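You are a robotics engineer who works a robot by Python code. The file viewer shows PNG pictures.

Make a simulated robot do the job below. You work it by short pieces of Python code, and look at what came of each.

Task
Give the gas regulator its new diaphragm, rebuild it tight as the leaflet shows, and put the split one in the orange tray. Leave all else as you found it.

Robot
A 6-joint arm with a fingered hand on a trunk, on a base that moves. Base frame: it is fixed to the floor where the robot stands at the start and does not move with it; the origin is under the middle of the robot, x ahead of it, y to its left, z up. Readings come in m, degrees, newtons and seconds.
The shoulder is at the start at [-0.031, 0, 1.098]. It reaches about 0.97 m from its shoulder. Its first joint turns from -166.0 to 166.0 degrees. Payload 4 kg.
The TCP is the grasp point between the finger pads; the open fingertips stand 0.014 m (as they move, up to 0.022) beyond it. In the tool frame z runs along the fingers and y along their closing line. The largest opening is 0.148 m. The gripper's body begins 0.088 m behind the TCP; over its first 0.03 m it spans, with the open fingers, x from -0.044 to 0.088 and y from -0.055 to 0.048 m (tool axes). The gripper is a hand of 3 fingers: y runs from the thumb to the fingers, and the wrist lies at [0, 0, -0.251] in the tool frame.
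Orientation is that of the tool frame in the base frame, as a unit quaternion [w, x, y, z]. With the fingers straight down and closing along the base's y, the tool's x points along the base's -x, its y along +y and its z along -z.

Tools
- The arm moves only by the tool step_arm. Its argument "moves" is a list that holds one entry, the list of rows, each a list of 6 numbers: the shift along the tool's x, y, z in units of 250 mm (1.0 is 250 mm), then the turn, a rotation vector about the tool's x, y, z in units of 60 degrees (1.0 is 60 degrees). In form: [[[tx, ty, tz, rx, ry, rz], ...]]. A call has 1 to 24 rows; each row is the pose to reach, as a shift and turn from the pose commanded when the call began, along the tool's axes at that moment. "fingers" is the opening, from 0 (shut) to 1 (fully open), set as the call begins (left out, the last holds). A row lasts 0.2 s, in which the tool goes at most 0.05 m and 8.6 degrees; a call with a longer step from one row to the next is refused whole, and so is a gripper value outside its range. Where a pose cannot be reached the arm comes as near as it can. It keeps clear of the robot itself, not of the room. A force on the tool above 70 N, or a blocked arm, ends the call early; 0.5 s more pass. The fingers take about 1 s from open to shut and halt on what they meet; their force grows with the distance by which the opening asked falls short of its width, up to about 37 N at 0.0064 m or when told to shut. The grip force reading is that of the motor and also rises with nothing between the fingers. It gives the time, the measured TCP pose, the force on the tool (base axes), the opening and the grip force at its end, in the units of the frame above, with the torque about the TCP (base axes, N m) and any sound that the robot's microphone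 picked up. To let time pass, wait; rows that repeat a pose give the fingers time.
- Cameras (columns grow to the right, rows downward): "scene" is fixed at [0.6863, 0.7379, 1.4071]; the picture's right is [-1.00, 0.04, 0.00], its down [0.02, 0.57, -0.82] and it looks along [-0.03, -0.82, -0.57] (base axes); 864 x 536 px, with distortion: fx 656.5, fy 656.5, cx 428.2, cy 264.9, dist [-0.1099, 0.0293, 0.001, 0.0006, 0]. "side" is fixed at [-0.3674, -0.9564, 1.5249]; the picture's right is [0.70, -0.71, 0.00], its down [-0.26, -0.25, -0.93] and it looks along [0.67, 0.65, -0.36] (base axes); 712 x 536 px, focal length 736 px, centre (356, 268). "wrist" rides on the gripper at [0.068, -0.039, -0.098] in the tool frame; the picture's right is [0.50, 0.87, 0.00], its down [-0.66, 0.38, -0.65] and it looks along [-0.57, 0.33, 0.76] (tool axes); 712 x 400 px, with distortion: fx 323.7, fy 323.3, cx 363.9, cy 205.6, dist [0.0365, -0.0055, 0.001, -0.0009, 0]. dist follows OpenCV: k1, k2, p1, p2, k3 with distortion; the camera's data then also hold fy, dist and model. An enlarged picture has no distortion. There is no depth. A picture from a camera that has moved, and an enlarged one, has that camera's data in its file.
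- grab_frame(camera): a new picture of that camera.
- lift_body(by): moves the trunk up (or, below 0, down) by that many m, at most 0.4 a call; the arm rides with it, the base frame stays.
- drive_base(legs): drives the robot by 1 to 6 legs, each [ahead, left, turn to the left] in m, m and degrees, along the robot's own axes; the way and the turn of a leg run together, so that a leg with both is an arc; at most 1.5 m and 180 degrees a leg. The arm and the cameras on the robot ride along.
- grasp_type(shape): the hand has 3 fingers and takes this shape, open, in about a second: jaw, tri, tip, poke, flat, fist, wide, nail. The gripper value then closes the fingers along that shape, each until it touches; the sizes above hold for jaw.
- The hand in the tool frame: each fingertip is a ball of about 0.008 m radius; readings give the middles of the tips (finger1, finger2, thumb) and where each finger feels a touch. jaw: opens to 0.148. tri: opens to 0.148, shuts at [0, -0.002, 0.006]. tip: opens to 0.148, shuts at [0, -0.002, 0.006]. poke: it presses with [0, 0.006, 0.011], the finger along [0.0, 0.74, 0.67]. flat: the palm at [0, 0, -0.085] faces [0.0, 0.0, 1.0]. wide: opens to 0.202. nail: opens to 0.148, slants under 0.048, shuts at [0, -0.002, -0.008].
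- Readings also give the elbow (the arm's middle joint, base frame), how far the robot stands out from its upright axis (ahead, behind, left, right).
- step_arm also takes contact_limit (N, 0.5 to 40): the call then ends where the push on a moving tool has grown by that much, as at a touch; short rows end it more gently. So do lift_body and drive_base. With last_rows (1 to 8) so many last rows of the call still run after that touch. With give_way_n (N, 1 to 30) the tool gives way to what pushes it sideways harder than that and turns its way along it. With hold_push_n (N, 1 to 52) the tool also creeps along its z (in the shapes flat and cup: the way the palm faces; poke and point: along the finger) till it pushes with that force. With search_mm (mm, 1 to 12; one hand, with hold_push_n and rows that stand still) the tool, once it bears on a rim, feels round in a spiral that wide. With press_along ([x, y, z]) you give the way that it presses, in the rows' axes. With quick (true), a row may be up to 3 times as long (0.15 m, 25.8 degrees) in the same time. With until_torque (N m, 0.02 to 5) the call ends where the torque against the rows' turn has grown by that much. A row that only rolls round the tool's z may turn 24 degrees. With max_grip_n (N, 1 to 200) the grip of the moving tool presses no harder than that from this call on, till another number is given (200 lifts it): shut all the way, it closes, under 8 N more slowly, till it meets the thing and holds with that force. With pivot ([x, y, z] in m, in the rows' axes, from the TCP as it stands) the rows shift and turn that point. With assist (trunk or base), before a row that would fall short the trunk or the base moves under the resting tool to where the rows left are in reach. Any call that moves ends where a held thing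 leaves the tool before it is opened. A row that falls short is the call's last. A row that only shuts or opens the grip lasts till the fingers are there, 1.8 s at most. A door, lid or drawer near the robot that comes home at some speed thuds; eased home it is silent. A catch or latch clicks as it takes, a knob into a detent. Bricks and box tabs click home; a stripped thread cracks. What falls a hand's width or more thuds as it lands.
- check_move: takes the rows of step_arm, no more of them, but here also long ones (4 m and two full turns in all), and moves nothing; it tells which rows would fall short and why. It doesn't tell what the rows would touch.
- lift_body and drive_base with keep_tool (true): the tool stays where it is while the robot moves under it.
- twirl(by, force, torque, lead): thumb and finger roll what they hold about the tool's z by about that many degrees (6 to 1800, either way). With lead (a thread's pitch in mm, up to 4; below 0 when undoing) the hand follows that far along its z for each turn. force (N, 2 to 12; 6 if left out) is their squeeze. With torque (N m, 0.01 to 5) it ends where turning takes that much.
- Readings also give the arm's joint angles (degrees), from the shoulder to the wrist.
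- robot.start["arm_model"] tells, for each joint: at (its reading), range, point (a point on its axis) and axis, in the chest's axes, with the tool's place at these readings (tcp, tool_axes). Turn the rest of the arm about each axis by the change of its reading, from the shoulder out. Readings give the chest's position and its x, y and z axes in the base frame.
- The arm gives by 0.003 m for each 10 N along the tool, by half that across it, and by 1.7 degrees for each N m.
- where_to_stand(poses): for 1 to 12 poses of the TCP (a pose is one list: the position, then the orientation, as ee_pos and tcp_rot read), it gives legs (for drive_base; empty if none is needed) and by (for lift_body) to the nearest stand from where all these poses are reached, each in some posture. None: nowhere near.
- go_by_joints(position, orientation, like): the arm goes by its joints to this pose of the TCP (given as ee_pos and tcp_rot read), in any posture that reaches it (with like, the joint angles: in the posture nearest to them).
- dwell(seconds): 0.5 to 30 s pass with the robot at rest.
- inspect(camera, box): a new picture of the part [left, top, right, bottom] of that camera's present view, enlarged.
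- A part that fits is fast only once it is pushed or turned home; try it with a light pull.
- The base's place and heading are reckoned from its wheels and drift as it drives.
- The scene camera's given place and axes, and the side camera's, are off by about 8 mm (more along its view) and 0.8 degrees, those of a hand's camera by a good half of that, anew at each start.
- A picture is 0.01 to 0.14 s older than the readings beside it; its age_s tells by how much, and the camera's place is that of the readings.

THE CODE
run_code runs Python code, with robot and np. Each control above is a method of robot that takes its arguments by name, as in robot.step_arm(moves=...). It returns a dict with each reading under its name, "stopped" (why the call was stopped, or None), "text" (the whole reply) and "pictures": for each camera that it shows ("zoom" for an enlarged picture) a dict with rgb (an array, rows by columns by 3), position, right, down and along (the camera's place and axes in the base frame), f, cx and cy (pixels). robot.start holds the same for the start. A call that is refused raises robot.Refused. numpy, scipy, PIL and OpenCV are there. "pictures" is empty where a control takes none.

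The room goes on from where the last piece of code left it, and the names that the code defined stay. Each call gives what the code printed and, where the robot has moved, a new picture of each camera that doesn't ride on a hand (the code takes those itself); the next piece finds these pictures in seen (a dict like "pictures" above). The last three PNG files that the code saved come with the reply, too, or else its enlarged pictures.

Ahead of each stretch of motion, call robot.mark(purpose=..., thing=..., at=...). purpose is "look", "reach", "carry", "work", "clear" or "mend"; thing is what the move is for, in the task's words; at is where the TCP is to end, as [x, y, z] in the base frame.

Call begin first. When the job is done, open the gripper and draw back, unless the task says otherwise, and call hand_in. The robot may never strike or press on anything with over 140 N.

Request:
begin()

```text
The code runs in /workdir/runs/start0.
time: 0.0
ee_pos: [0.3318, 0.0978, 1.0057]
tcp_rot: [0.0, 0.001, 1.0, 0.001]
wrist_force: [0.6, -0.6, -0.2]
torque: [0.01, 0.02, 0.01]
width: 0.148
grip_force: 0.1
shape: jaw
fingertips: [[0.0713, 0.0411, 0.0057], [-0.0704, 0.0412, 0.0065], [0.0, -0.0821, 0.0064]]
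joint angles: [-16.3, 0.3, 0.0, 123.8, -3.4, 47.5, -71.6]
elbow: [0.0679, 0.0113, 1.4617]
trunk travel left (down, up): [-0.25, 0.067]
robot x, y, heading: [0.0001, -0.0021, -0.2]
stands out: [0.414, 0.293, 0.349, 0.26]
chest position: [-0.0602, -0.0005, 1.1043]
chest axes: [[0.988, 0.0, -0.1541], [0.0, 1.0, 0.0], [0.1541, 0.0, 0.988]]
at 0 s; pictures: scene, side
```

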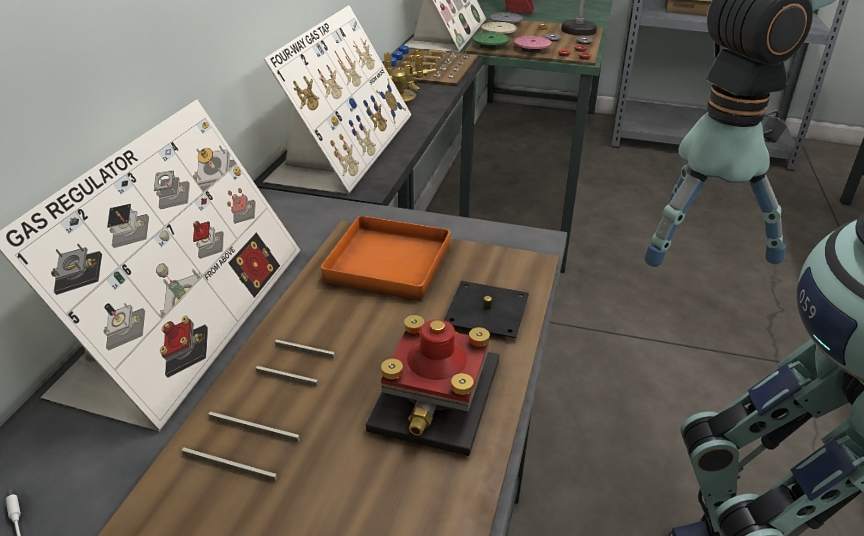

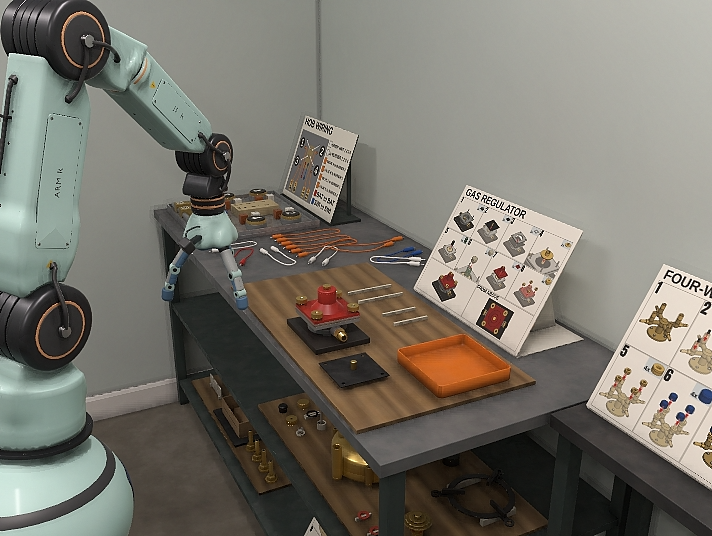

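```python
from PIL import Image
print(robot.start.keys())
print(robot.start['arm_model'])
def save(r,name,key='zoom'):
    Image.fromarray(np.asarray(r['pictures'][key]['rgb']).astype(np.uint8)).save(name)
r=robot.inspect(camera='scene',box=[0,90,310,440]); save(r,'a.png'); print(r['text'])
r=robot.inspect(camera='side',box=[405,175,595,365]); save(r,'b.png')
r=robot.inspect(camera='scene',box=[340,265,550,470]); save(r,'c.png')
```

```text
dict_keys(['stopped', 'text', 'time', 'ee_pos', 'tcp_rot', 'wrist_force', 'torque', 'width', 'grip_force', 'shape', 'fingertips', 'joint angles', 'elbow', 'trunk travel left (down, up)', 'robot x, y, heading', 'stands out', 'chest position', 'chest axes', 'pictures', 'arm_model'])
{'at': [-16.32, 0.29, 0.0, 123.76, -3.37, 47.49, -71.58], 'range': [[-164.0, 164.0], [-84.0, 118.0], [0.0, 0.0], [2.0, 147.0], [-164.0, 164.0], [-115.0, 115.0], [-172.0, 172.0]], 'point': [[0.03, 0.0, -0.1675], [0.03, 0.0, 0.0], [0.0305, 0.0002, 0.1123], [0.0683, 0.0112, 0.3742], [0.1767, 0.043, 0.3438], [0.3635, 0.0977, 0.2122], [0.3743, 0.0977, 0.143]], 'axis': [[0.0, 0.0, -1.0], [-0.2811, 0.9597, 0.0], [0.0, 0.0, 0.0], [-0.2811, 0.9597, 0.0], [0.7952, 0.2329, -0.5599], [-0.3122, 0.9488, -0.0487], [0.1541, 0.0, -0.9881]], 'slides': [False, False, False, False, False, False, False], 'tcp': [0.4022, 0.0977, -0.0355], 'tool_axes': [[-0.9881, 0.0001, -0.1541], [0.0001, 1.0, 0.0], [0.1541, 0.0, -0.9881]]}
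1.45 times; it has an f, cx and cy of its own
at 0 s; pictures: a.png, b.png, c.png
```

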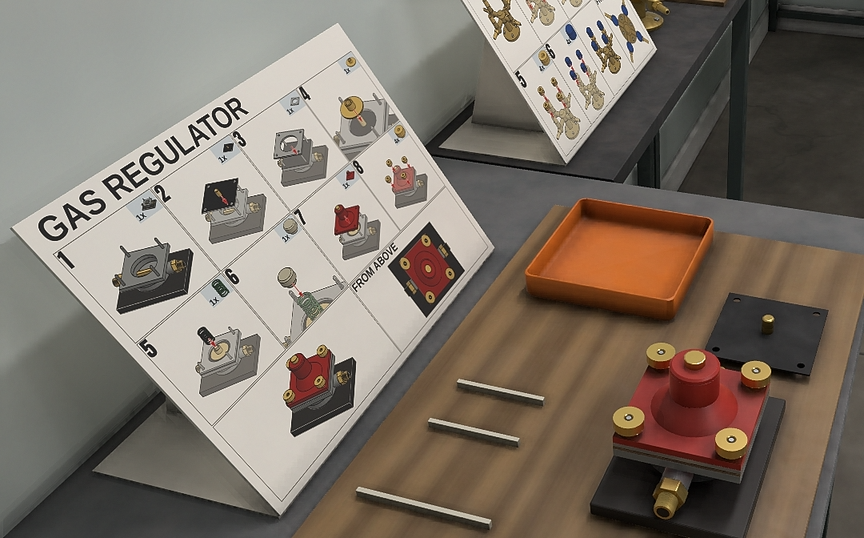

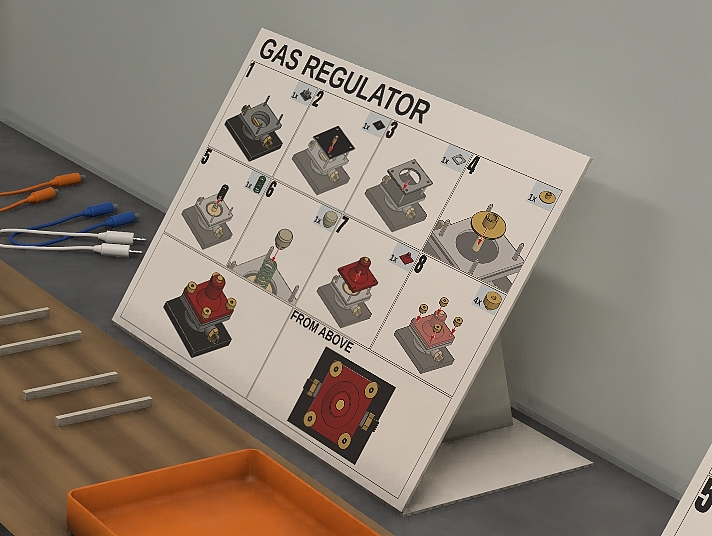

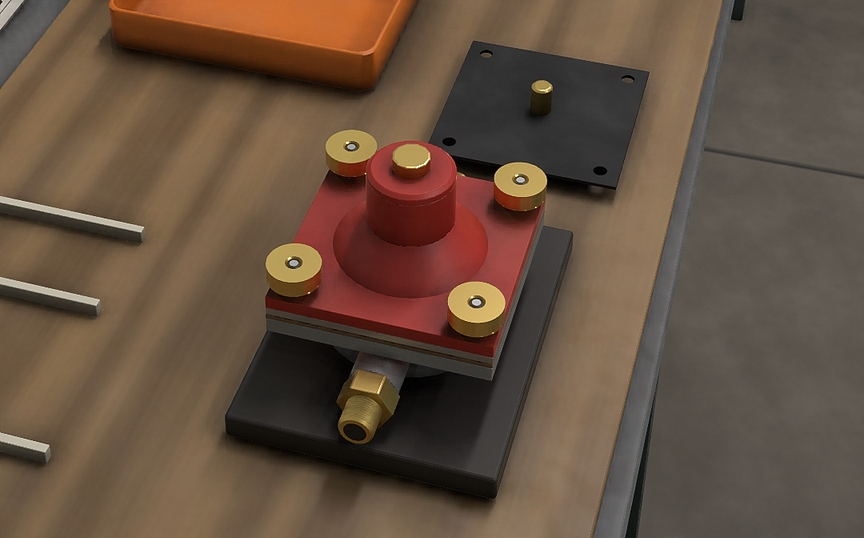

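```python
r=robot.inspect(camera='scene',box=[20,190,165,300]); save(r,'a.png'); print(r['text'])
r=robot.inspect(camera='scene',box=[130,110,275,240]); save(r,'b.png')
r=robot.inspect(camera='scene',box=[80,240,225,380]); save(r,'c.png')
```

```text
4.68 times; it has an f, cx and cy of its own
at 0 s; pictures: a.png, b.png, c.png
```

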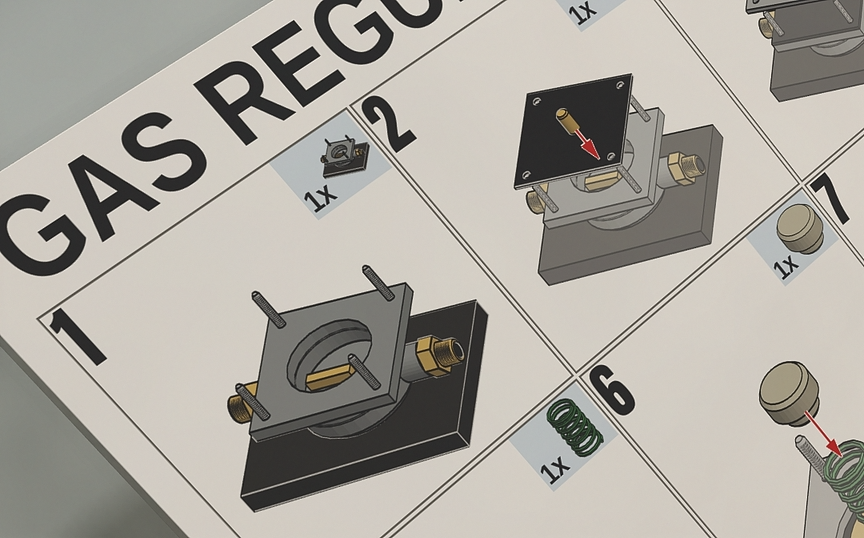

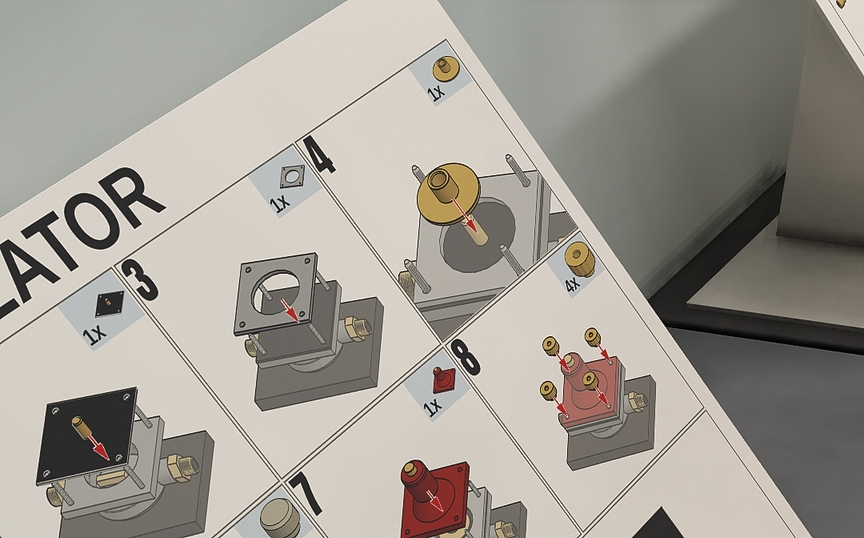

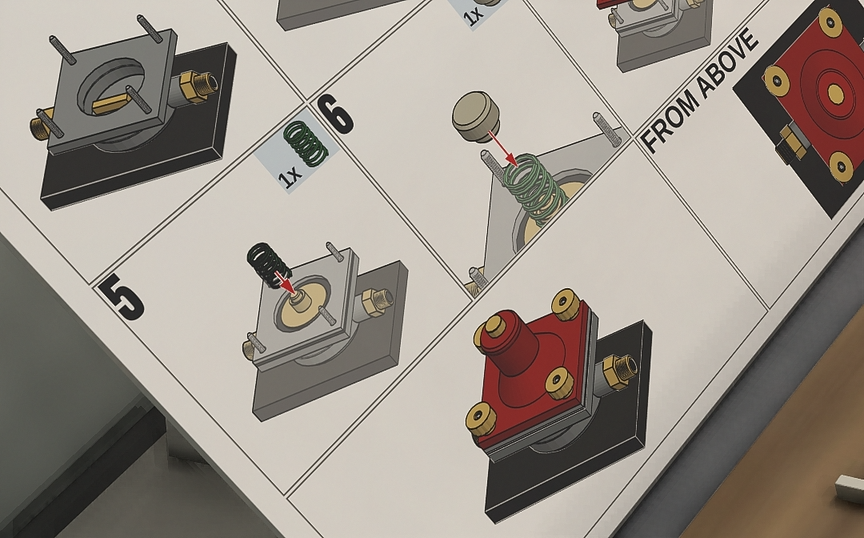

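```python
r=robot.inspect(camera='side',box=[440,195,525,275]); save(r,'a.png'); print(r['text'])
r=robot.inspect(camera='side',box=[490,220,580,315]); save(r,'b.png')
r=robot.inspect(camera='side',box=[275,275,405,400]); save(r,'c.png')
```

```text
6.70 times; it has an f, cx and cy of its own
at 0 s; pictures: a.png, b.png, c.png
```

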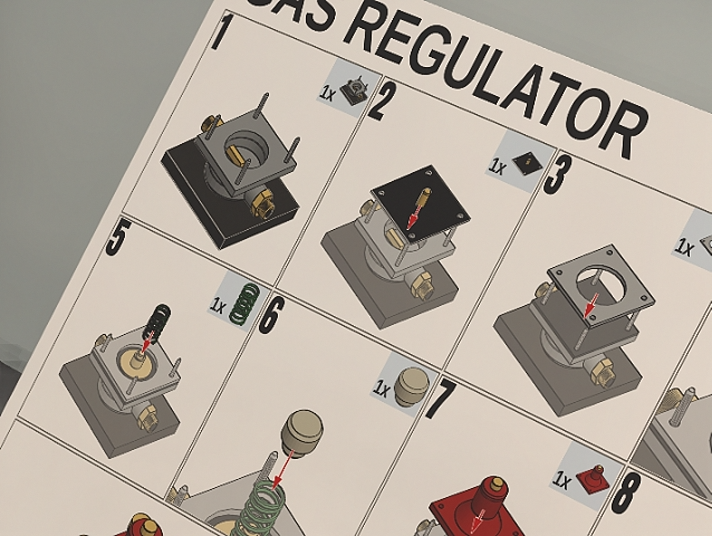

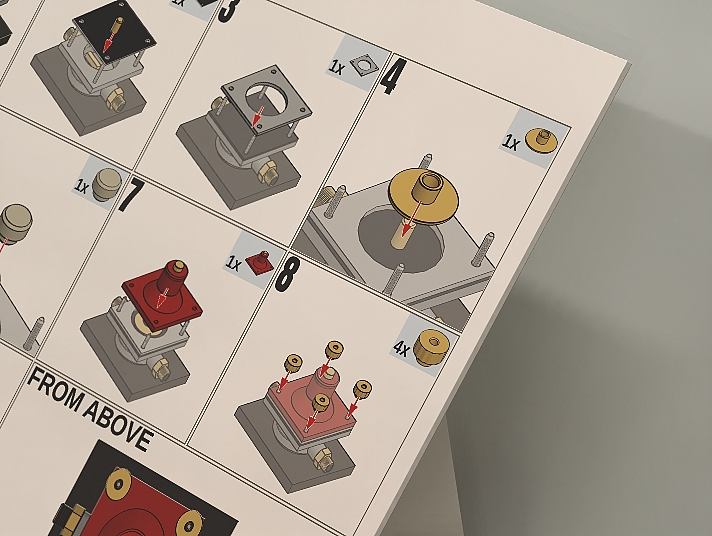

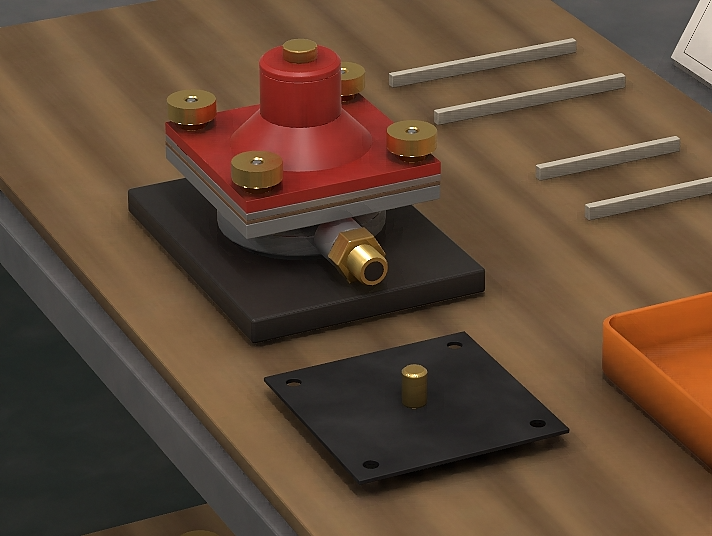

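```python
r=robot.grab_frame(camera='wrist'); print(r['text']); W0=r['pictures']['wrist']; print({k:v for k,v in W0.items() if k!='rgb'})
save(r,'a.png','wrist')
r=robot.inspect(camera='scene',box=[365,310,505,440]); save(r,'b.png'); Zs1=r['pictures']['zoom']; print({k:v for k,v in Zs1.items() if k!='rgb'})
r=robot.inspect(camera='side',box=[280,275,380,360]); save(r,'c.png'); Zd1=r['pictures']['zoom']; print({k:v for k,v in Zd1.items() if k!='rgb'})
print({k:{kk:vv for kk,vv in v.items() if kk!='rgb'} for k,v in robot.start['pictures'].items()})
```

```text
taken
{'position': array([0.2641, 0.0595, 1.1045]), 'right': array([-4.995e-01,  8.664e-01,  4.000e-04]), 'down': array([0.656 , 0.378 , 0.6533]), 'along': array([ 0.5657,  0.3265, -0.7572]), 'f': 323.7, 'cx': 363.9, 'cy': 205.6, 'fy': 323.3, 'dist': array([ 0.0365, -0.0055,  0.001 , -0.0009,  0.    ]), 'model': 'radial', 'age_s': 0.051}
{'position': array([0.6863, 0.7379, 1.4071]), 'right': array([-0.9991,  0.0421,  0.    ]), 'down': array([ 0.0241,  0.5727, -0.8194]), 'along': array([-0.0345, -0.8187, -0.5732]), 'f': 2685.1, 'cx': 404.1, 'cy': -184.7, 'age_s': 0.089}
{'position': array([-0.3674, -0.9564,  1.5249]), 'right': array([ 0.7002, -0.714 ,  0.    ]), 'down': array([-0.2561, -0.2511, -0.9335]), 'along': array([ 0.6665,  0.6536, -0.3586]), 'f': 4643.2, 'cx': 520.0, 'cy': -44.1, 'age_s': 0.07}
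{'scene': {'position': array([0.6863, 0.7379, 1.4071]), 'right': array([-0.9991,  0.0421,  0.    ]), 'down': array([ 0.0241,  0.5727, -0.8194]), 'along': array([-0.0345, -0.8187, -0.5732]), 'f': 656.5, 'cx': 428.2, 'cy': 264.9, 'fy': 656.5, 'dist': array([-0.1099,  0.0293,  0.001 ,  0.0006,  0.    ]), 'model': 'radial', 'age_s': 0.089}, 'wrist': {'position': array([0.2641, 0.0595, 1.1045]), 'right': array([-4.995e-01,  8.664e-01,  4.000e-04]), 'down': array([0.656 , 0.378 , 0.6533]), 'along': array([ 0.5657,  0.3265, -0.7572]), 'f': 323.7, 'cx': 363.9, 'cy': 205.6, 'fy': 323.3, 'dist': array([ 0.0365, -0.0055,  0.001 , -0.0009,  0.    ]), 'model': 'radial', 'age_s': 0.051}, 'side': {'position': array([-0.3674, -0.9564,  1.5249]), 'right': array([ 0.7002, -0.714 ,  0.    ]), 'down': array([-0.2561, -0.2511, -0.9335]), 'along': array([ 0.6665,  0.6536, -0.3586]), 'f': 736.3, 'cx': 356.0, 'cy': 268.0, 'age_s': 0.07}}
at 0 s; pictures: a.png, b.png, c.png
```

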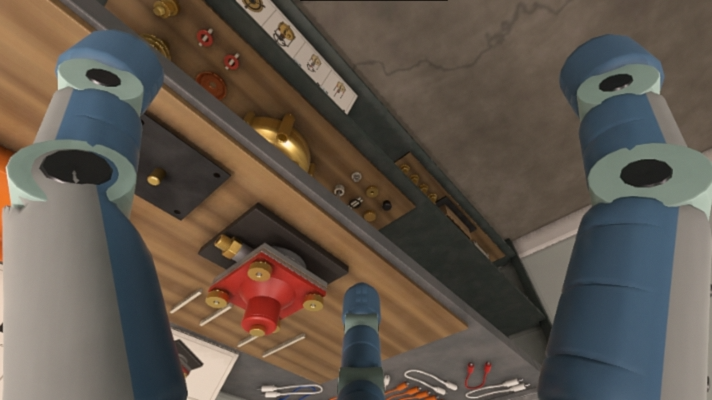

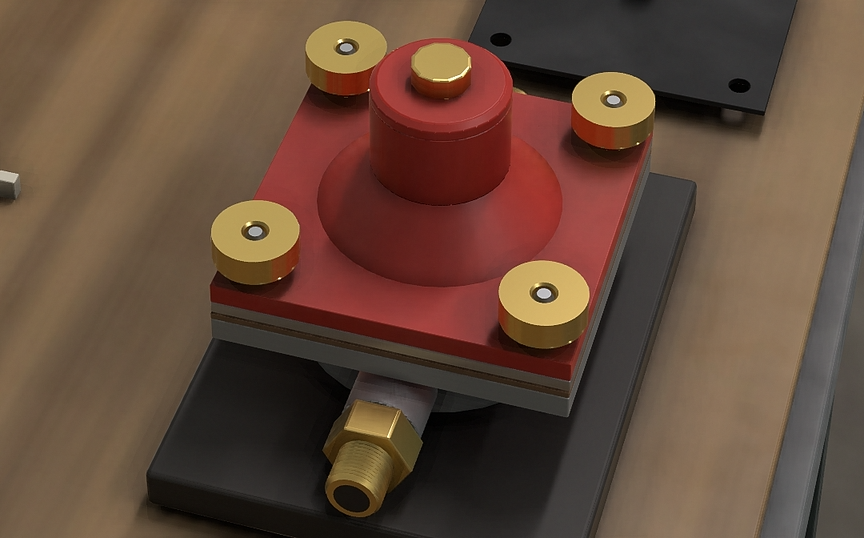

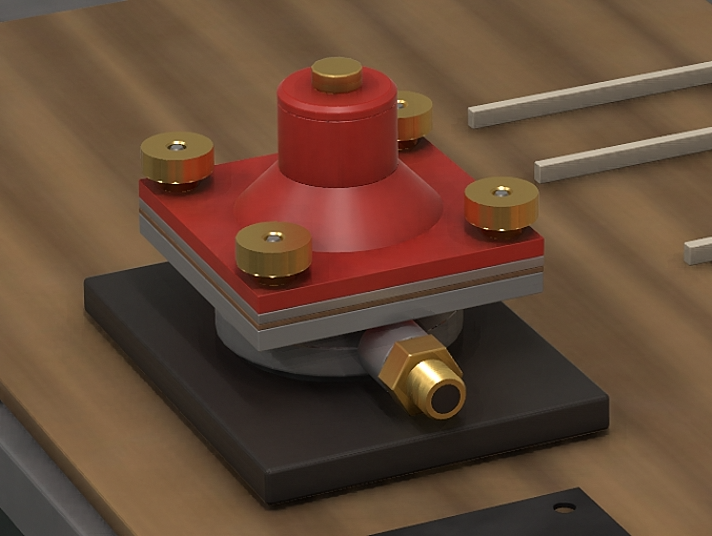

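```python
import cv2
from scipy.spatial.transform import Rotation as Rot
from scipy.optimize import least_squares
np.set_printoptions(precision=4,suppress=True,linewidth=150)
def ray(p,u,v):
    if 'dist' in p and p.get('dist') is not None:
        K=np.array([[p['f'],0,p['cx']],[0,p.get('fy',p['f']),p['cy']],[0,0,1.]])
        x,y=cv2.undistortPoints(np.array([[[u,v]]],float),K,np.array(p['dist'],float))[0,0]
    else:
        x=(u-p['cx'])/p['f']; y=(v-p['cy'])/p['f']
    d=np.array(p['along'])+x*np.array(p['right'])+y*np.array(p['down'])
    return np.array(p['position'],float),d/np.linalg.norm(d)
def proj(p,X):
    X=np.atleast_2d(np.array(X,float))-np.array(p['position'])
    c=np.stack([X@np.array(p['right']),X@np.array(p['down']),X@np.array(p['along'])],1)
    if 'dist' in p and p.get('dist') is not None:
        K=np.array([[p['f'],0,p['cx']],[0,p.get('fy',p['f']),p['cy']],[0,0,1.]])
        return cv2.projectPoints(c,np.zeros(3),np.zeros(3),K,np.array(p['dist'],float))[0][:,0]
    return np.stack([p['cx']+p['f']*c[:,0]/c[:,2],p['cy']+p['f']*c[:,1]/c[:,2]],1)
def tri(obs):
    A=np.zeros((3,3));b=np.zeros(3);rs=[]
    for p,u,v in obs:
        o,d=ray(p,u,v);M=np.eye(3)-np.outer(d,d);A+=M;b+=M@o;rs.append((o,d))
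    X=np.linalg.solve(A,b)
    return X,[round(float(np.linalg.norm(np.cross(X-o,d))),4) for o,d in rs]
def onz(p,u,v,z):
    o,d=ray(p,u,v);return o+d*(z-o[2])/d[2]
def zoom(cam,box,name=None):
    r=robot.inspect(camera=cam,box=[int(b) for b in box]);p=r['pictures']['zoom']
    if name: Image.fromarray(np.asarray(p['rgb']).astype(np.uint8)).save(name)
    return p
Zw1=zoom('wrist',[180,215,360,345],'a.png')
Zw2=zoom('wrist',[110,110,260,230],'b.png')
for n,(a,b) in dict(n1=((255,231),(401,105)),n2=((543,293),(177,147)),n3=((613,99),(273,237)),n4=((346,47),(501,193)),top=((441,62),(337,67))).items():
    print(n,tri([(Zs1,*a),(Zd1,*b)]))
```

```text
n1 (array([0.7096, 0.1668, 0.8662]), [0.0055, 0.0055])
n2 (array([0.6282, 0.1968, 0.8666]), [0.0046, 0.0046])
n3 (array([0.5997, 0.1153, 0.8666]), [0.0045, 0.0045])
n4 (array([0.6806, 0.0859, 0.866 ]), [0.0046, 0.0046])
top (array([0.6542, 0.1407, 0.9053]), [0.0049, 0.0049])
at 0 s; pictures: a.png, b.png
```

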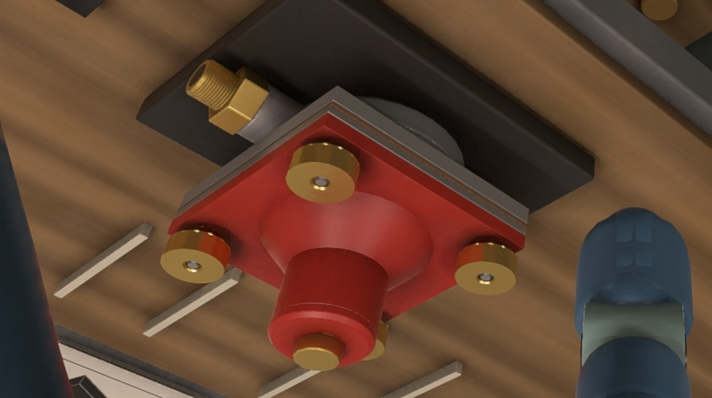

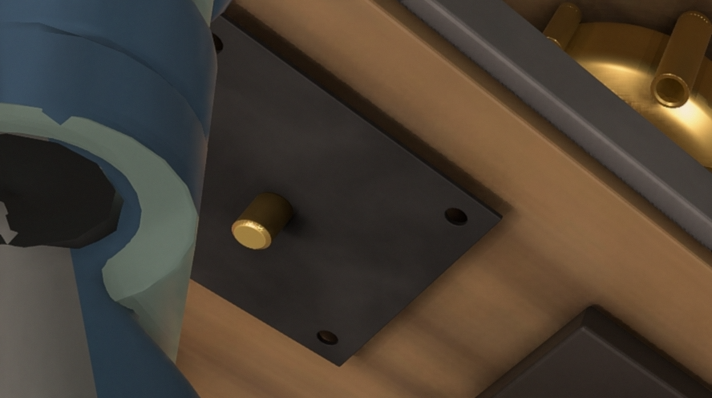

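```python
S=robot.start
def Rq(q): return Rot.from_quat([q[1],q[2],q[3],q[0]]).as_matrix()
def tips(r): return np.array(r['ee_pos'])+np.array(r['fingertips'])@Rq(r['tcp_rot']).T
T0=tips(S);print(T0)
P0=S['pictures']
print(proj(P0['scene'],T0),proj(P0['side'],T0))
Zs2=zoom('scene',[635,190,800,290],'a.png')
Zd2=zoom('side',[150,240,260,322],'b.png')
print(proj(Zs2,T0),proj(Zd2,T0))
```

```text
[[0.2606 0.1391 1.0001]
 [0.4023 0.1389 0.9993]
 [0.3316 0.0157 0.9991]]
[[773.7264 248.0795]
 [656.5266 251.0823]
 [678.016  197.2685]] [[165.3809 298.0715]
 [229.7156 277.6239]
 [239.1894 306.6356]]
[[719.7255 310.5655]
 [108.9805 327.4597]
 [220.4383  58.7443]] [[ 99.541  378.5503]
 [515.973  246.1948]
 [577.2962 433.9844]]
at 0 s; pictures: a.png, b.png
```

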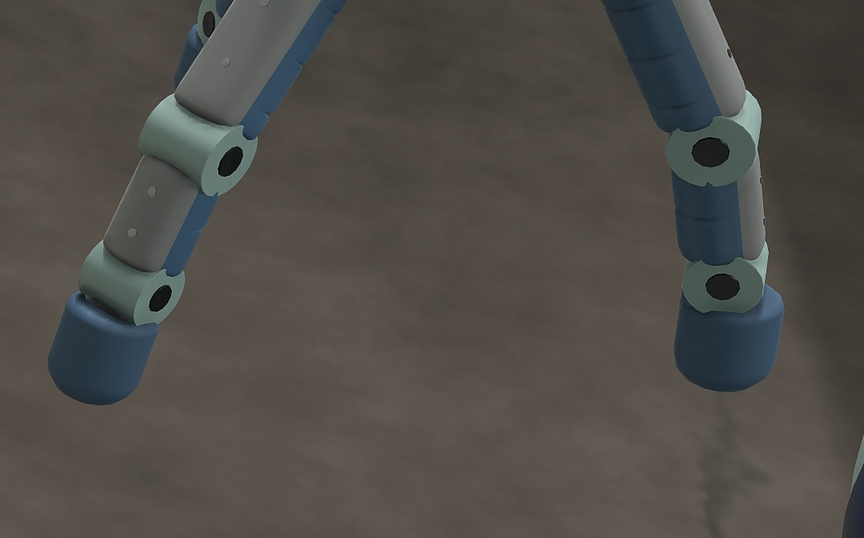

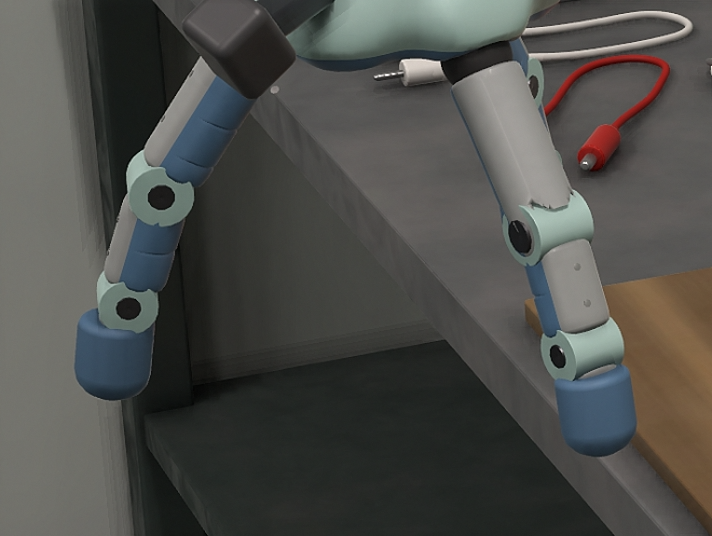

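```python
Zs3=zoom('scene',[165,325,365,495],'a.png')
Zd3=zoom('side',[335,270,445,345],'b.png')
Zs4=zoom('scene',[435,270,545,345],'c.png')
```

```text
at 0 s; pictures: a.png, b.png, c.png
```

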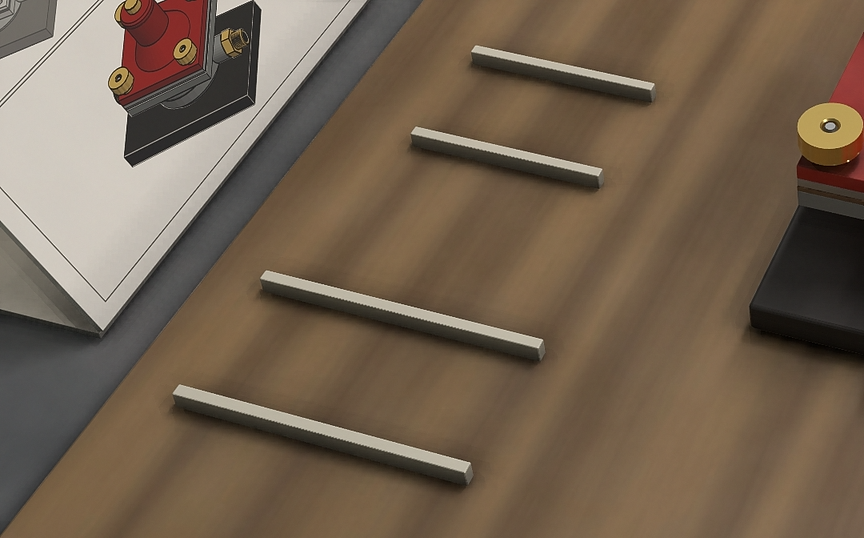

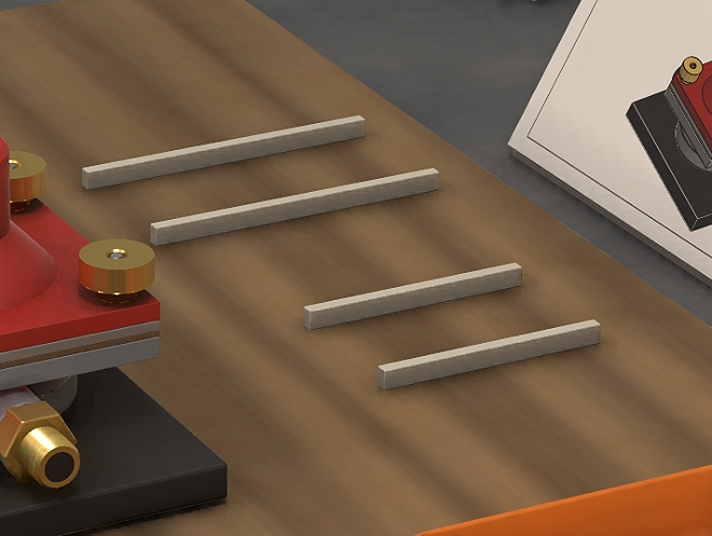

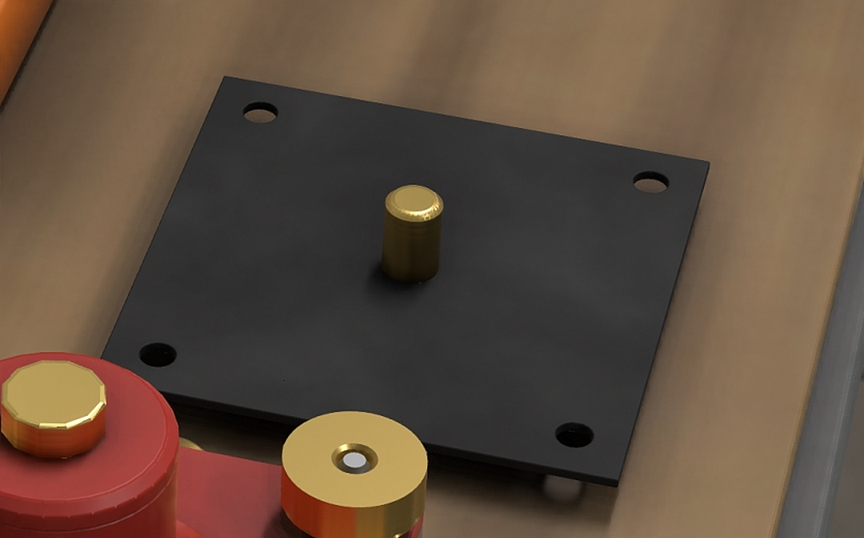

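```python
Zd4=zoom('side',[310,340,400,400],'a.png')
Zs5=zoom('scene',[300,195,580,330],'b.png')
Zd5=zoom('side',[335,315,550,445],'c.png')
```

```text
at 0 s; pictures: a.png, b.png, c.png
```

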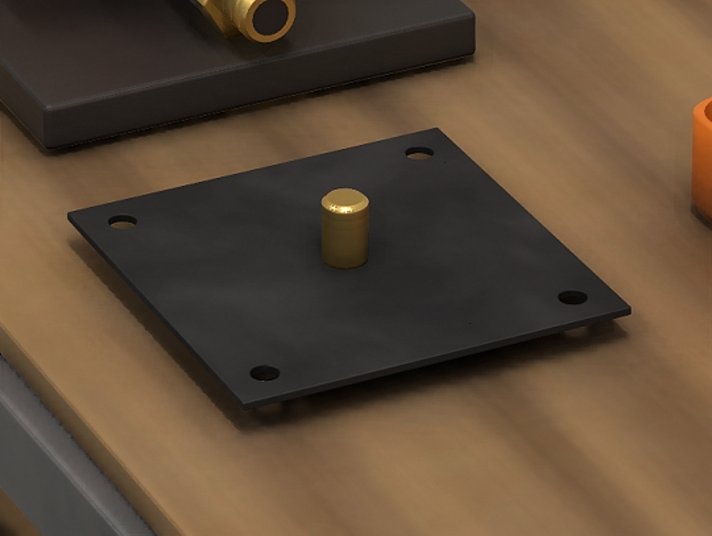

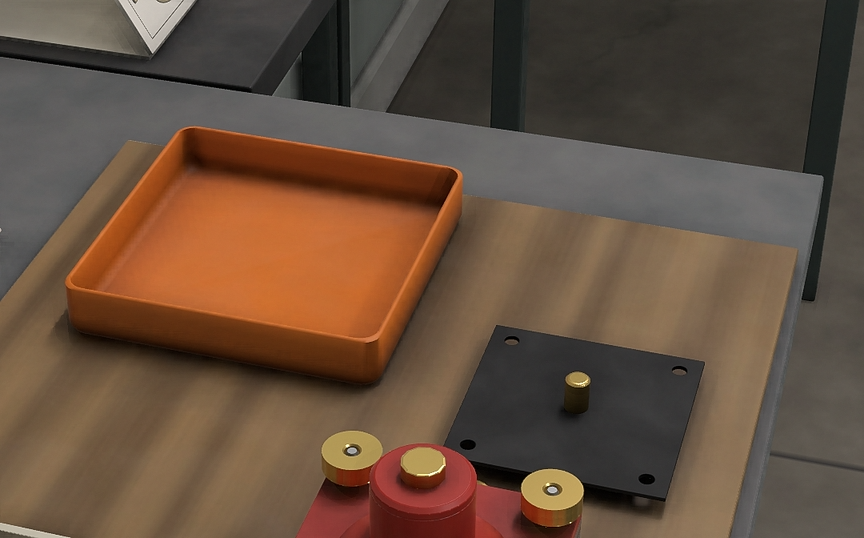

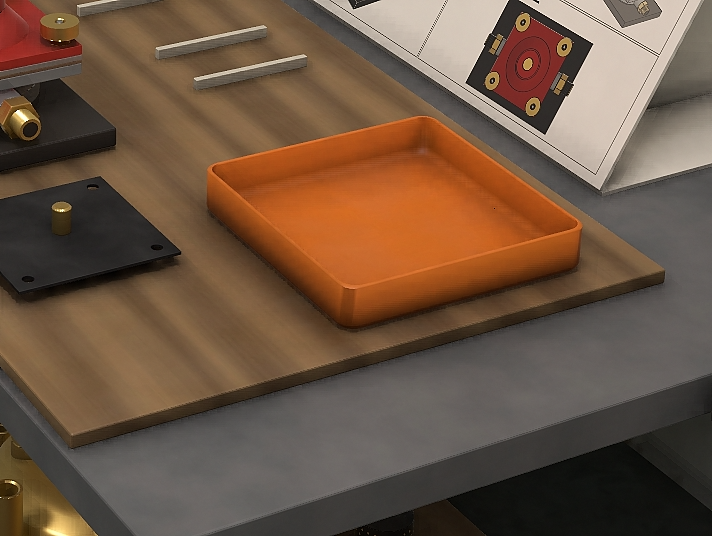

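```python
OBS=[]  # (point, cam, pic, u, v, sigma px)
def ob(cam,p,sig=1.5,**kw):
    for k,(u,v) in kw.items(): OBS.append((k,cam,{kk:vv for kk,vv in p.items() if kk!='rgb'},u,v,sig))
ob('scene',Zs1,n1=(255,231),n2=(543,293),n3=(613,99),n4=(346,47),top=(441,62))
ob('side',Zd1,n1=(401,103),n2=(177,146),n3=(273,236),n4=(501,192),top=(337,67))
ob('wrist',Zw1,n2=(486,279),n3=(321,183),n4=(192,266),top=(316,359))
ob('scene',Zs4,h4=(260,112),h3=(650,181),h2=(574,434),h1=(157,354),pin=(414,199),c4=(224,76),c3=(709,161),c2=(618,481))
ob('side',Zd4,h4=(572,297),h3=(264,373),h2=(122,221),h1=(419,153),pin=(345,196),c4=(631,307),c3=(245,403),c2=(68,213))
ob('wrist',Zw2,h2=(456,216),h1=(327,337),pin=(251,236),c2=(502,217))
ob('scene',Zs3,2,a1=(469,466),a2=(176,388),b1=(542,343),b2=(264,274),d1=(602,172),d2=(414,130),e1=(653,86),e2=(474,48))
ob('side',Zd3,2,a1=(85,172),a2=(362,118),b1=(153,227),b2=(436,171),d1=(307,309),d2=(518,265),e1=(382,368),e2=(596,322))
ob('wrist',Zw1,2,a1=(459,367),e1=(147,228))
ob('scene',Zs5,2,B1=(797,248),B2=(128,140))
ob('side',Zd5,2,B1=(72,436),B2=(664,269))
KNOWN={}
CAL={c:np.zeros(6) for c in ('scene','side','wrist')}
def cor(p,cam,x=None):
    x=CAL[cam] if x is None else x
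    R=np.stack([p['right'],p['down'],p['along']],1).astype(float)
    U,_,Vt=np.linalg.svd(R);R=U@Vt
    R2=R@Rot.from_rotvec(x[3:]).as_matrix()
    q=dict(p);q['position']=np.array(p['position'])+R@x[:3];q['right'],q['down'],q['along']=R2.T
    return q
PRI={'scene':[.006,.006,.012,.01,.01,.01],'side':[.006,.006,.012,.01,.01,.01],'wrist':[.003,.003,.005,.005,.005,.005]}
PTS={}
LEVEL=[['n1','n2','n3','n4'],['h1','h2','h3','h4','c2','c3','c4'],['a1','a2','b1','b2'],['d1','d2','e1','e2'],['B1','B2']]
def BA(verbose=True):
    names=sorted({o[0] for o in OBS if o[0] not in KNOWN and sum(q[0]==o[0] for q in OBS)>1})
    X0=[tri([(cor(o[2],o[1]),o[3],o[4]) for o in OBS if o[0]==n])[0] for n in names]
    cams=list(CAL)
    use=[o for o in OBS if o[0] in names or o[0] in KNOWN]
    def res(x):
        c={k:x[6*i:6*i+6] for i,k in enumerate(cams)}
        P={n:x[18+3*i:21+3*i] for i,n in enumerate(names)};P.update(KNOWN)
        out=[];cache={}
        for n,cam,p,u,v,s in use:
            key=(cam,p['f'],p['cx'],p['cy'],tuple(p['position']))
            if key not in cache: cache[key]=cor(p,cam,c[cam])
            out+=list((proj(cache[key],P[n])[0]-(u,v))/s)
        for k in cams: out+=list(c[k]/PRI[k])
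        for L in LEVEL:
            z=np.array([P[n][2] for n in L if n in P])
            if len(z)>1: out+=list((z-z.mean())/0.0003)
        return np.array(out)
    s=least_squares(res,np.concatenate([CAL[k] for k in cams]+X0),x_scale=0.01,loss='soft_l1',f_scale=2)
    for i,k in enumerate(cams): CAL[k]=s.x[6*i:6*i+6]
    C=np.linalg.inv(s.jac.T@s.jac);sd=np.sqrt(np.diag(C))
    for i,n in enumerate(names):
        PTS[n]=s.x[18+3*i:21+3*i]
        if verbose: print(n,PTS[n],sd[18+3*i:21+3*i]*1000)
    r=res(s.x)
    print('rms',np.sqrt(np.mean(r[:2*len(use)]**2)),[(use[i][0],use[i][1],np.round(r[2*i:2*i+2],1)) for i in range(len(use)) if np.hypot(*r[2*i:2*i+2])>2.5])
    for k in cams: print(k,CAL[k][:3]*1000,np.degrees(CAL[k][3:]))
BA()
```

```text
B1 [ 0.4237 -0.1776  0.7871] [3.9181 3.812  4.7921]
B2 [ 0.8004 -0.3073  0.7871] [5.7274 4.6486 4.7987]
a1 [0.8385 0.261  0.7951] [5.3373 4.3054 4.8772]
a2 [0.9555 0.2208 0.7951] [6.1717 4.4203 4.8823]
b1 [0.8188 0.2046 0.7951] [5.2047 4.1179 4.8669]
b2 [0.9355 0.1641 0.7951] [6.0284 4.2631 4.8734]
c2 [0.5314 0.0388 0.7979] [3.7777 3.4019 4.6105]
c3 [ 0.496  -0.0633  0.7981] [3.7927 3.4541 4.6164]
c4 [ 0.5977 -0.0985  0.798 ] [4.2041 3.6157 4.6236]
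d1 [0.8045 0.1121 0.7953] [5.1412 3.9358 4.7562]
d2 [0.8892 0.0829 0.7952] [5.7191 4.0703 4.7611]
e1 [0.7862 0.0592 0.7952] [5.0581 3.8526 4.7535]
e2 [0.8707 0.03   0.7952] [5.6304 4.0146 4.7562]
h1 [ 0.6194 -0.0034  0.7981] [4.1661 3.5266 4.6256]
h2 [0.5381 0.025  0.7982] [3.8118 3.4096 4.6116]
h3 [ 0.5097 -0.0565  0.7982] [3.8233 3.4569 4.616 ]
h4 [ 0.5909 -0.0846  0.7981] [4.1552 3.5832 4.6217]
n1 [0.7048 0.1633 0.8681] [4.4144 3.7669 4.3449]
n2 [0.6234 0.1921 0.8681] [3.9986 3.6897 4.3296]
n3 [0.5948 0.1107 0.8682] [3.901  3.4914 4.3152]
n4 [0.676  0.0821 0.8681] [4.2968 3.5932 4.3337]
pin [ 0.5648 -0.0296  0.816 ] [3.9391 3.4633 4.5371]
top [0.6496 0.1365 0.9068] [4.0948 3.5881 4.1858]
rms 0.40145497821654685 []
scene [-2.1686 -7.0809  2.8532] [-0.0223  0.2003 -0.1078]
side [-0.4892 -1.9343 -2.2096] [-0.1938 -0.1453 -0.0456]
wrist [ 1.0316 -1.0242  3.8693] [-0.2833 -0.0519 -0.2344]
at 0 s; pictures: none, as the robot has not moved
```

```python
def Rdown(yaw):  # yaw 0: tool x=-X, y=+Y
    return Rot.from_euler('z',yaw,degrees=True).as_matrix()@np.diag([-1.,1,-1])
def quat(R):
    q=Rot.from_matrix(R).as_quat();return [float(q[3]),float(q[0]),float(q[1]),float(q[2])]
def pose(p,yaw): return [float(a) for a in p]+quat(Rdown(yaw))
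cs=cor(Zs5,'scene');cd=cor(Zd5,'side')
for a,b in [((372,338),(212,167)),((72,284),(425,119)),((187,130),(578,224)),((458,171),(346,286))]:
    print(tri([(cs,*a),(cd,*b)]))
print('table corner',tri([(cs,823,176),(cor(P0['side'],'side'),380,466)]))
for L in ([pose(PTS[n],-19.4) for n in ('n1','n2','n3','n4')],
          [pose(PTS[n],-19.4) for n in ('n1','n2','n3','n4','pin')]+[pose([0.838,0.071,0.80],-19.4),pose([0.838,0.071,0.92],-19.4),pose([0.71,-0.16,0.82],-19.4),pose([0.65,0.137,1.0],-19.4)],
          [pose(PTS[n],-19.4) for n in ('n1','n2','n3','n4','pin')]+[pose([0.838,0.071,0.80],-19.4),pose([0.887,0.213,0.83],-19.4),pose([0.887,0.213,0.92],-19.4),pose([0.71,-0.16,0.82],-19.4),pose([0.65,0.137,1.0],-19.4)]):
    print(robot.where_to_stand(poses=L)['text'])
```

```text
(array([ 0.6631, -0.0641,  0.8174]), [0.0006, 0.0006])
(array([ 0.8144, -0.1168,  0.8163]), [0.0002, 0.0002])
(array([ 0.7624, -0.2683,  0.817 ]), [0.0006, 0.0006])
(array([ 0.6091, -0.2153,  0.8176]), [0.0008, 0.0008])
table corner (array([ 0.3882, -0.2671,  0.777 ]), [0.0003, 0.0003])
legs: [[0.15, 0.075, 0.0]]
by: 0.0
legs: [[0.225, 0.075, 0.0]]
by: 0.0
legs: [[0.3, 0.3, 0.0]]
by: 0.0
at 0 s; pictures: scene, side
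```

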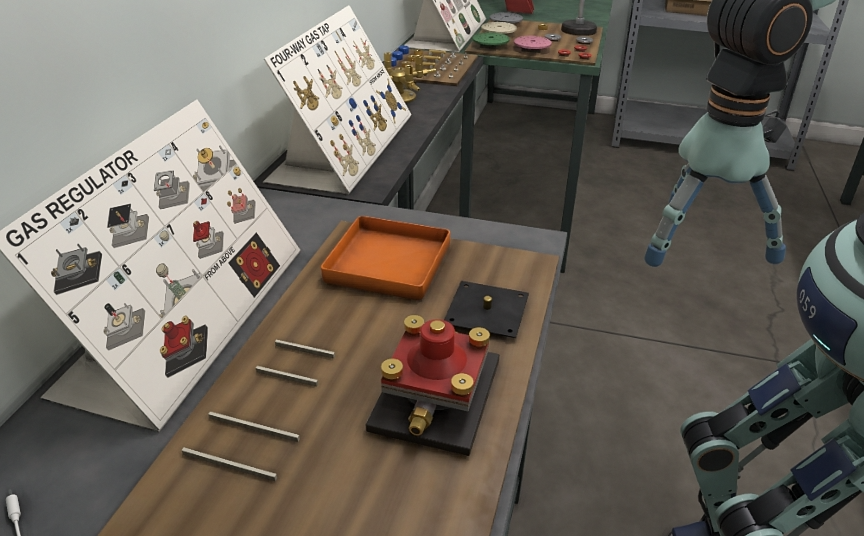

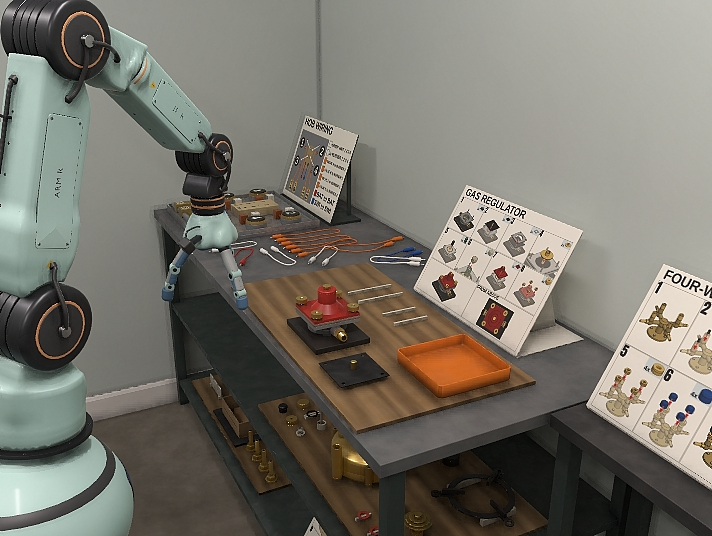

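```python
cur=S
def rel_row(p0,R0,p,R):
    t=R0.T@(np.array(p,float)-p0)/0.25
    rv=np.degrees(Rot.from_matrix(R0.T@R).as_rotvec())/60
    return [float(a) for a in np.r_[t,rv]]
p0=np.array(S['ee_pos']);R0=Rq(S['tcp_rot'])
for z in (0.80,0.92,1.0):
  for x in (0.62,0.65,0.67,0.69):
    r=robot.check_move(moves=[[rel_row(p0,R0,[x,0,z],Rdown(0))]])
    print(x,z,r['text'][:200].replace('\n',' | '))
zoom('scene',[600,330,864,536],'a.png');zoom('side',[100,280,560,536],'b.png')
cS=cor(P0['scene'],'scene')
for uv in [(682,428),(672,531)]:
    o,d=ray(cS,*uv)
    for y in (0.1,0,-0.1,-0.25): print(uv,o+d*(y-o[1])/d[1])
```

```text
0.62 0.8 every row is in reach | fingertips at the last pose, as now bent (base frame): [[0.549, 0.041, 0.794], [0.691, 0.041, 0.794], [0.62, -0.082, 0.794]]
0.65 0.8 every row is in reach | fingertips at the last pose, as now bent (base frame): [[0.579, 0.041, 0.794], [0.721, 0.041, 0.794], [0.65, -0.082, 0.794]]
0.67 0.8 every row is in reach | fingertips at the last pose, as now bent (base frame): [[0.599, 0.041, 0.794], [0.741, 0.041, 0.794], [0.67, -0.082, 0.794]]
0.69 0.8 every row is in reach | fingertips at the last pose, as now bent (base frame): [[0.619, 0.041, 0.794], [0.761, 0.041, 0.794], [0.69, -0.082, 0.794]]
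0.62 0.92 every row is in reach | fingertips at the last pose, as now bent (base frame): [[0.549, 0.041, 0.914], [0.691, 0.041, 0.914], [0.62, -0.082, 0.914]]
0.65 0.92 every row is in reach | fingertips at the last pose, as now bent (base frame): [[0.579, 0.041, 0.914], [0.721, 0.041, 0.914], [0.65, -0.082, 0.914]]
0.67 0.92 every row is in reach | fingertips at the last pose, as now bent (base frame): [[0.599, 0.041, 0.914], [0.741, 0.041, 0.914], [0.67, -0.082, 0.914]]
0.69 0.92 every row is in reach | fingertips at the last pose, as now bent (base frame): [[0.619, 0.041, 0.914], [0.761, 0.041, 0.914], [0.69, -0.082, 0.914]]
0.62 1.0 every row is in reach | fingertips at the last pose, as now bent (base frame): [[0.549, 0.041, 0.994], [0.691, 0.042, 0.994], [0.62, -0.082, 0.994]]
0.65 1.0 every row is in reach | fingertips at the last pose, as now bent (base frame): [[0.579, 0.041, 0.994], [0.721, 0.042, 0.994], [0.65, -0.082, 0.994]]
0.67 1.0 every row is in reach | fingertips at the last pose, as now bent (base frame): [[0.599, 0.041, 0.994], [0.741, 0.042, 0.994], [0.67, -0.081, 0.994]]
0.69 1.0 would fall short: row 1 (row 1: the arm is stretched; short by 0.014 m and 0.0 degrees; the last pose is in reach with the trunk moved by 0.05 m; with assist the robot looks for a place from which the
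(682, 428) [0.2769 0.1    0.66  ]
(682, 428) [0.2117 0.     0.541 ]
(682, 428) [ 0.1466 -0.1     0.422 ]
(682, 428) [ 0.0489 -0.25    0.2436]
(672, 531) [0.226  0.1    0.3837]
(672, 531) [0.1528 0.     0.221 ]
(672, 531) [ 0.0796 -0.1     0.0582]
(672, 531) [-0.0302 -0.25   -0.1859]
at 0 s; pictures: scene, side, a.png, b.png
```

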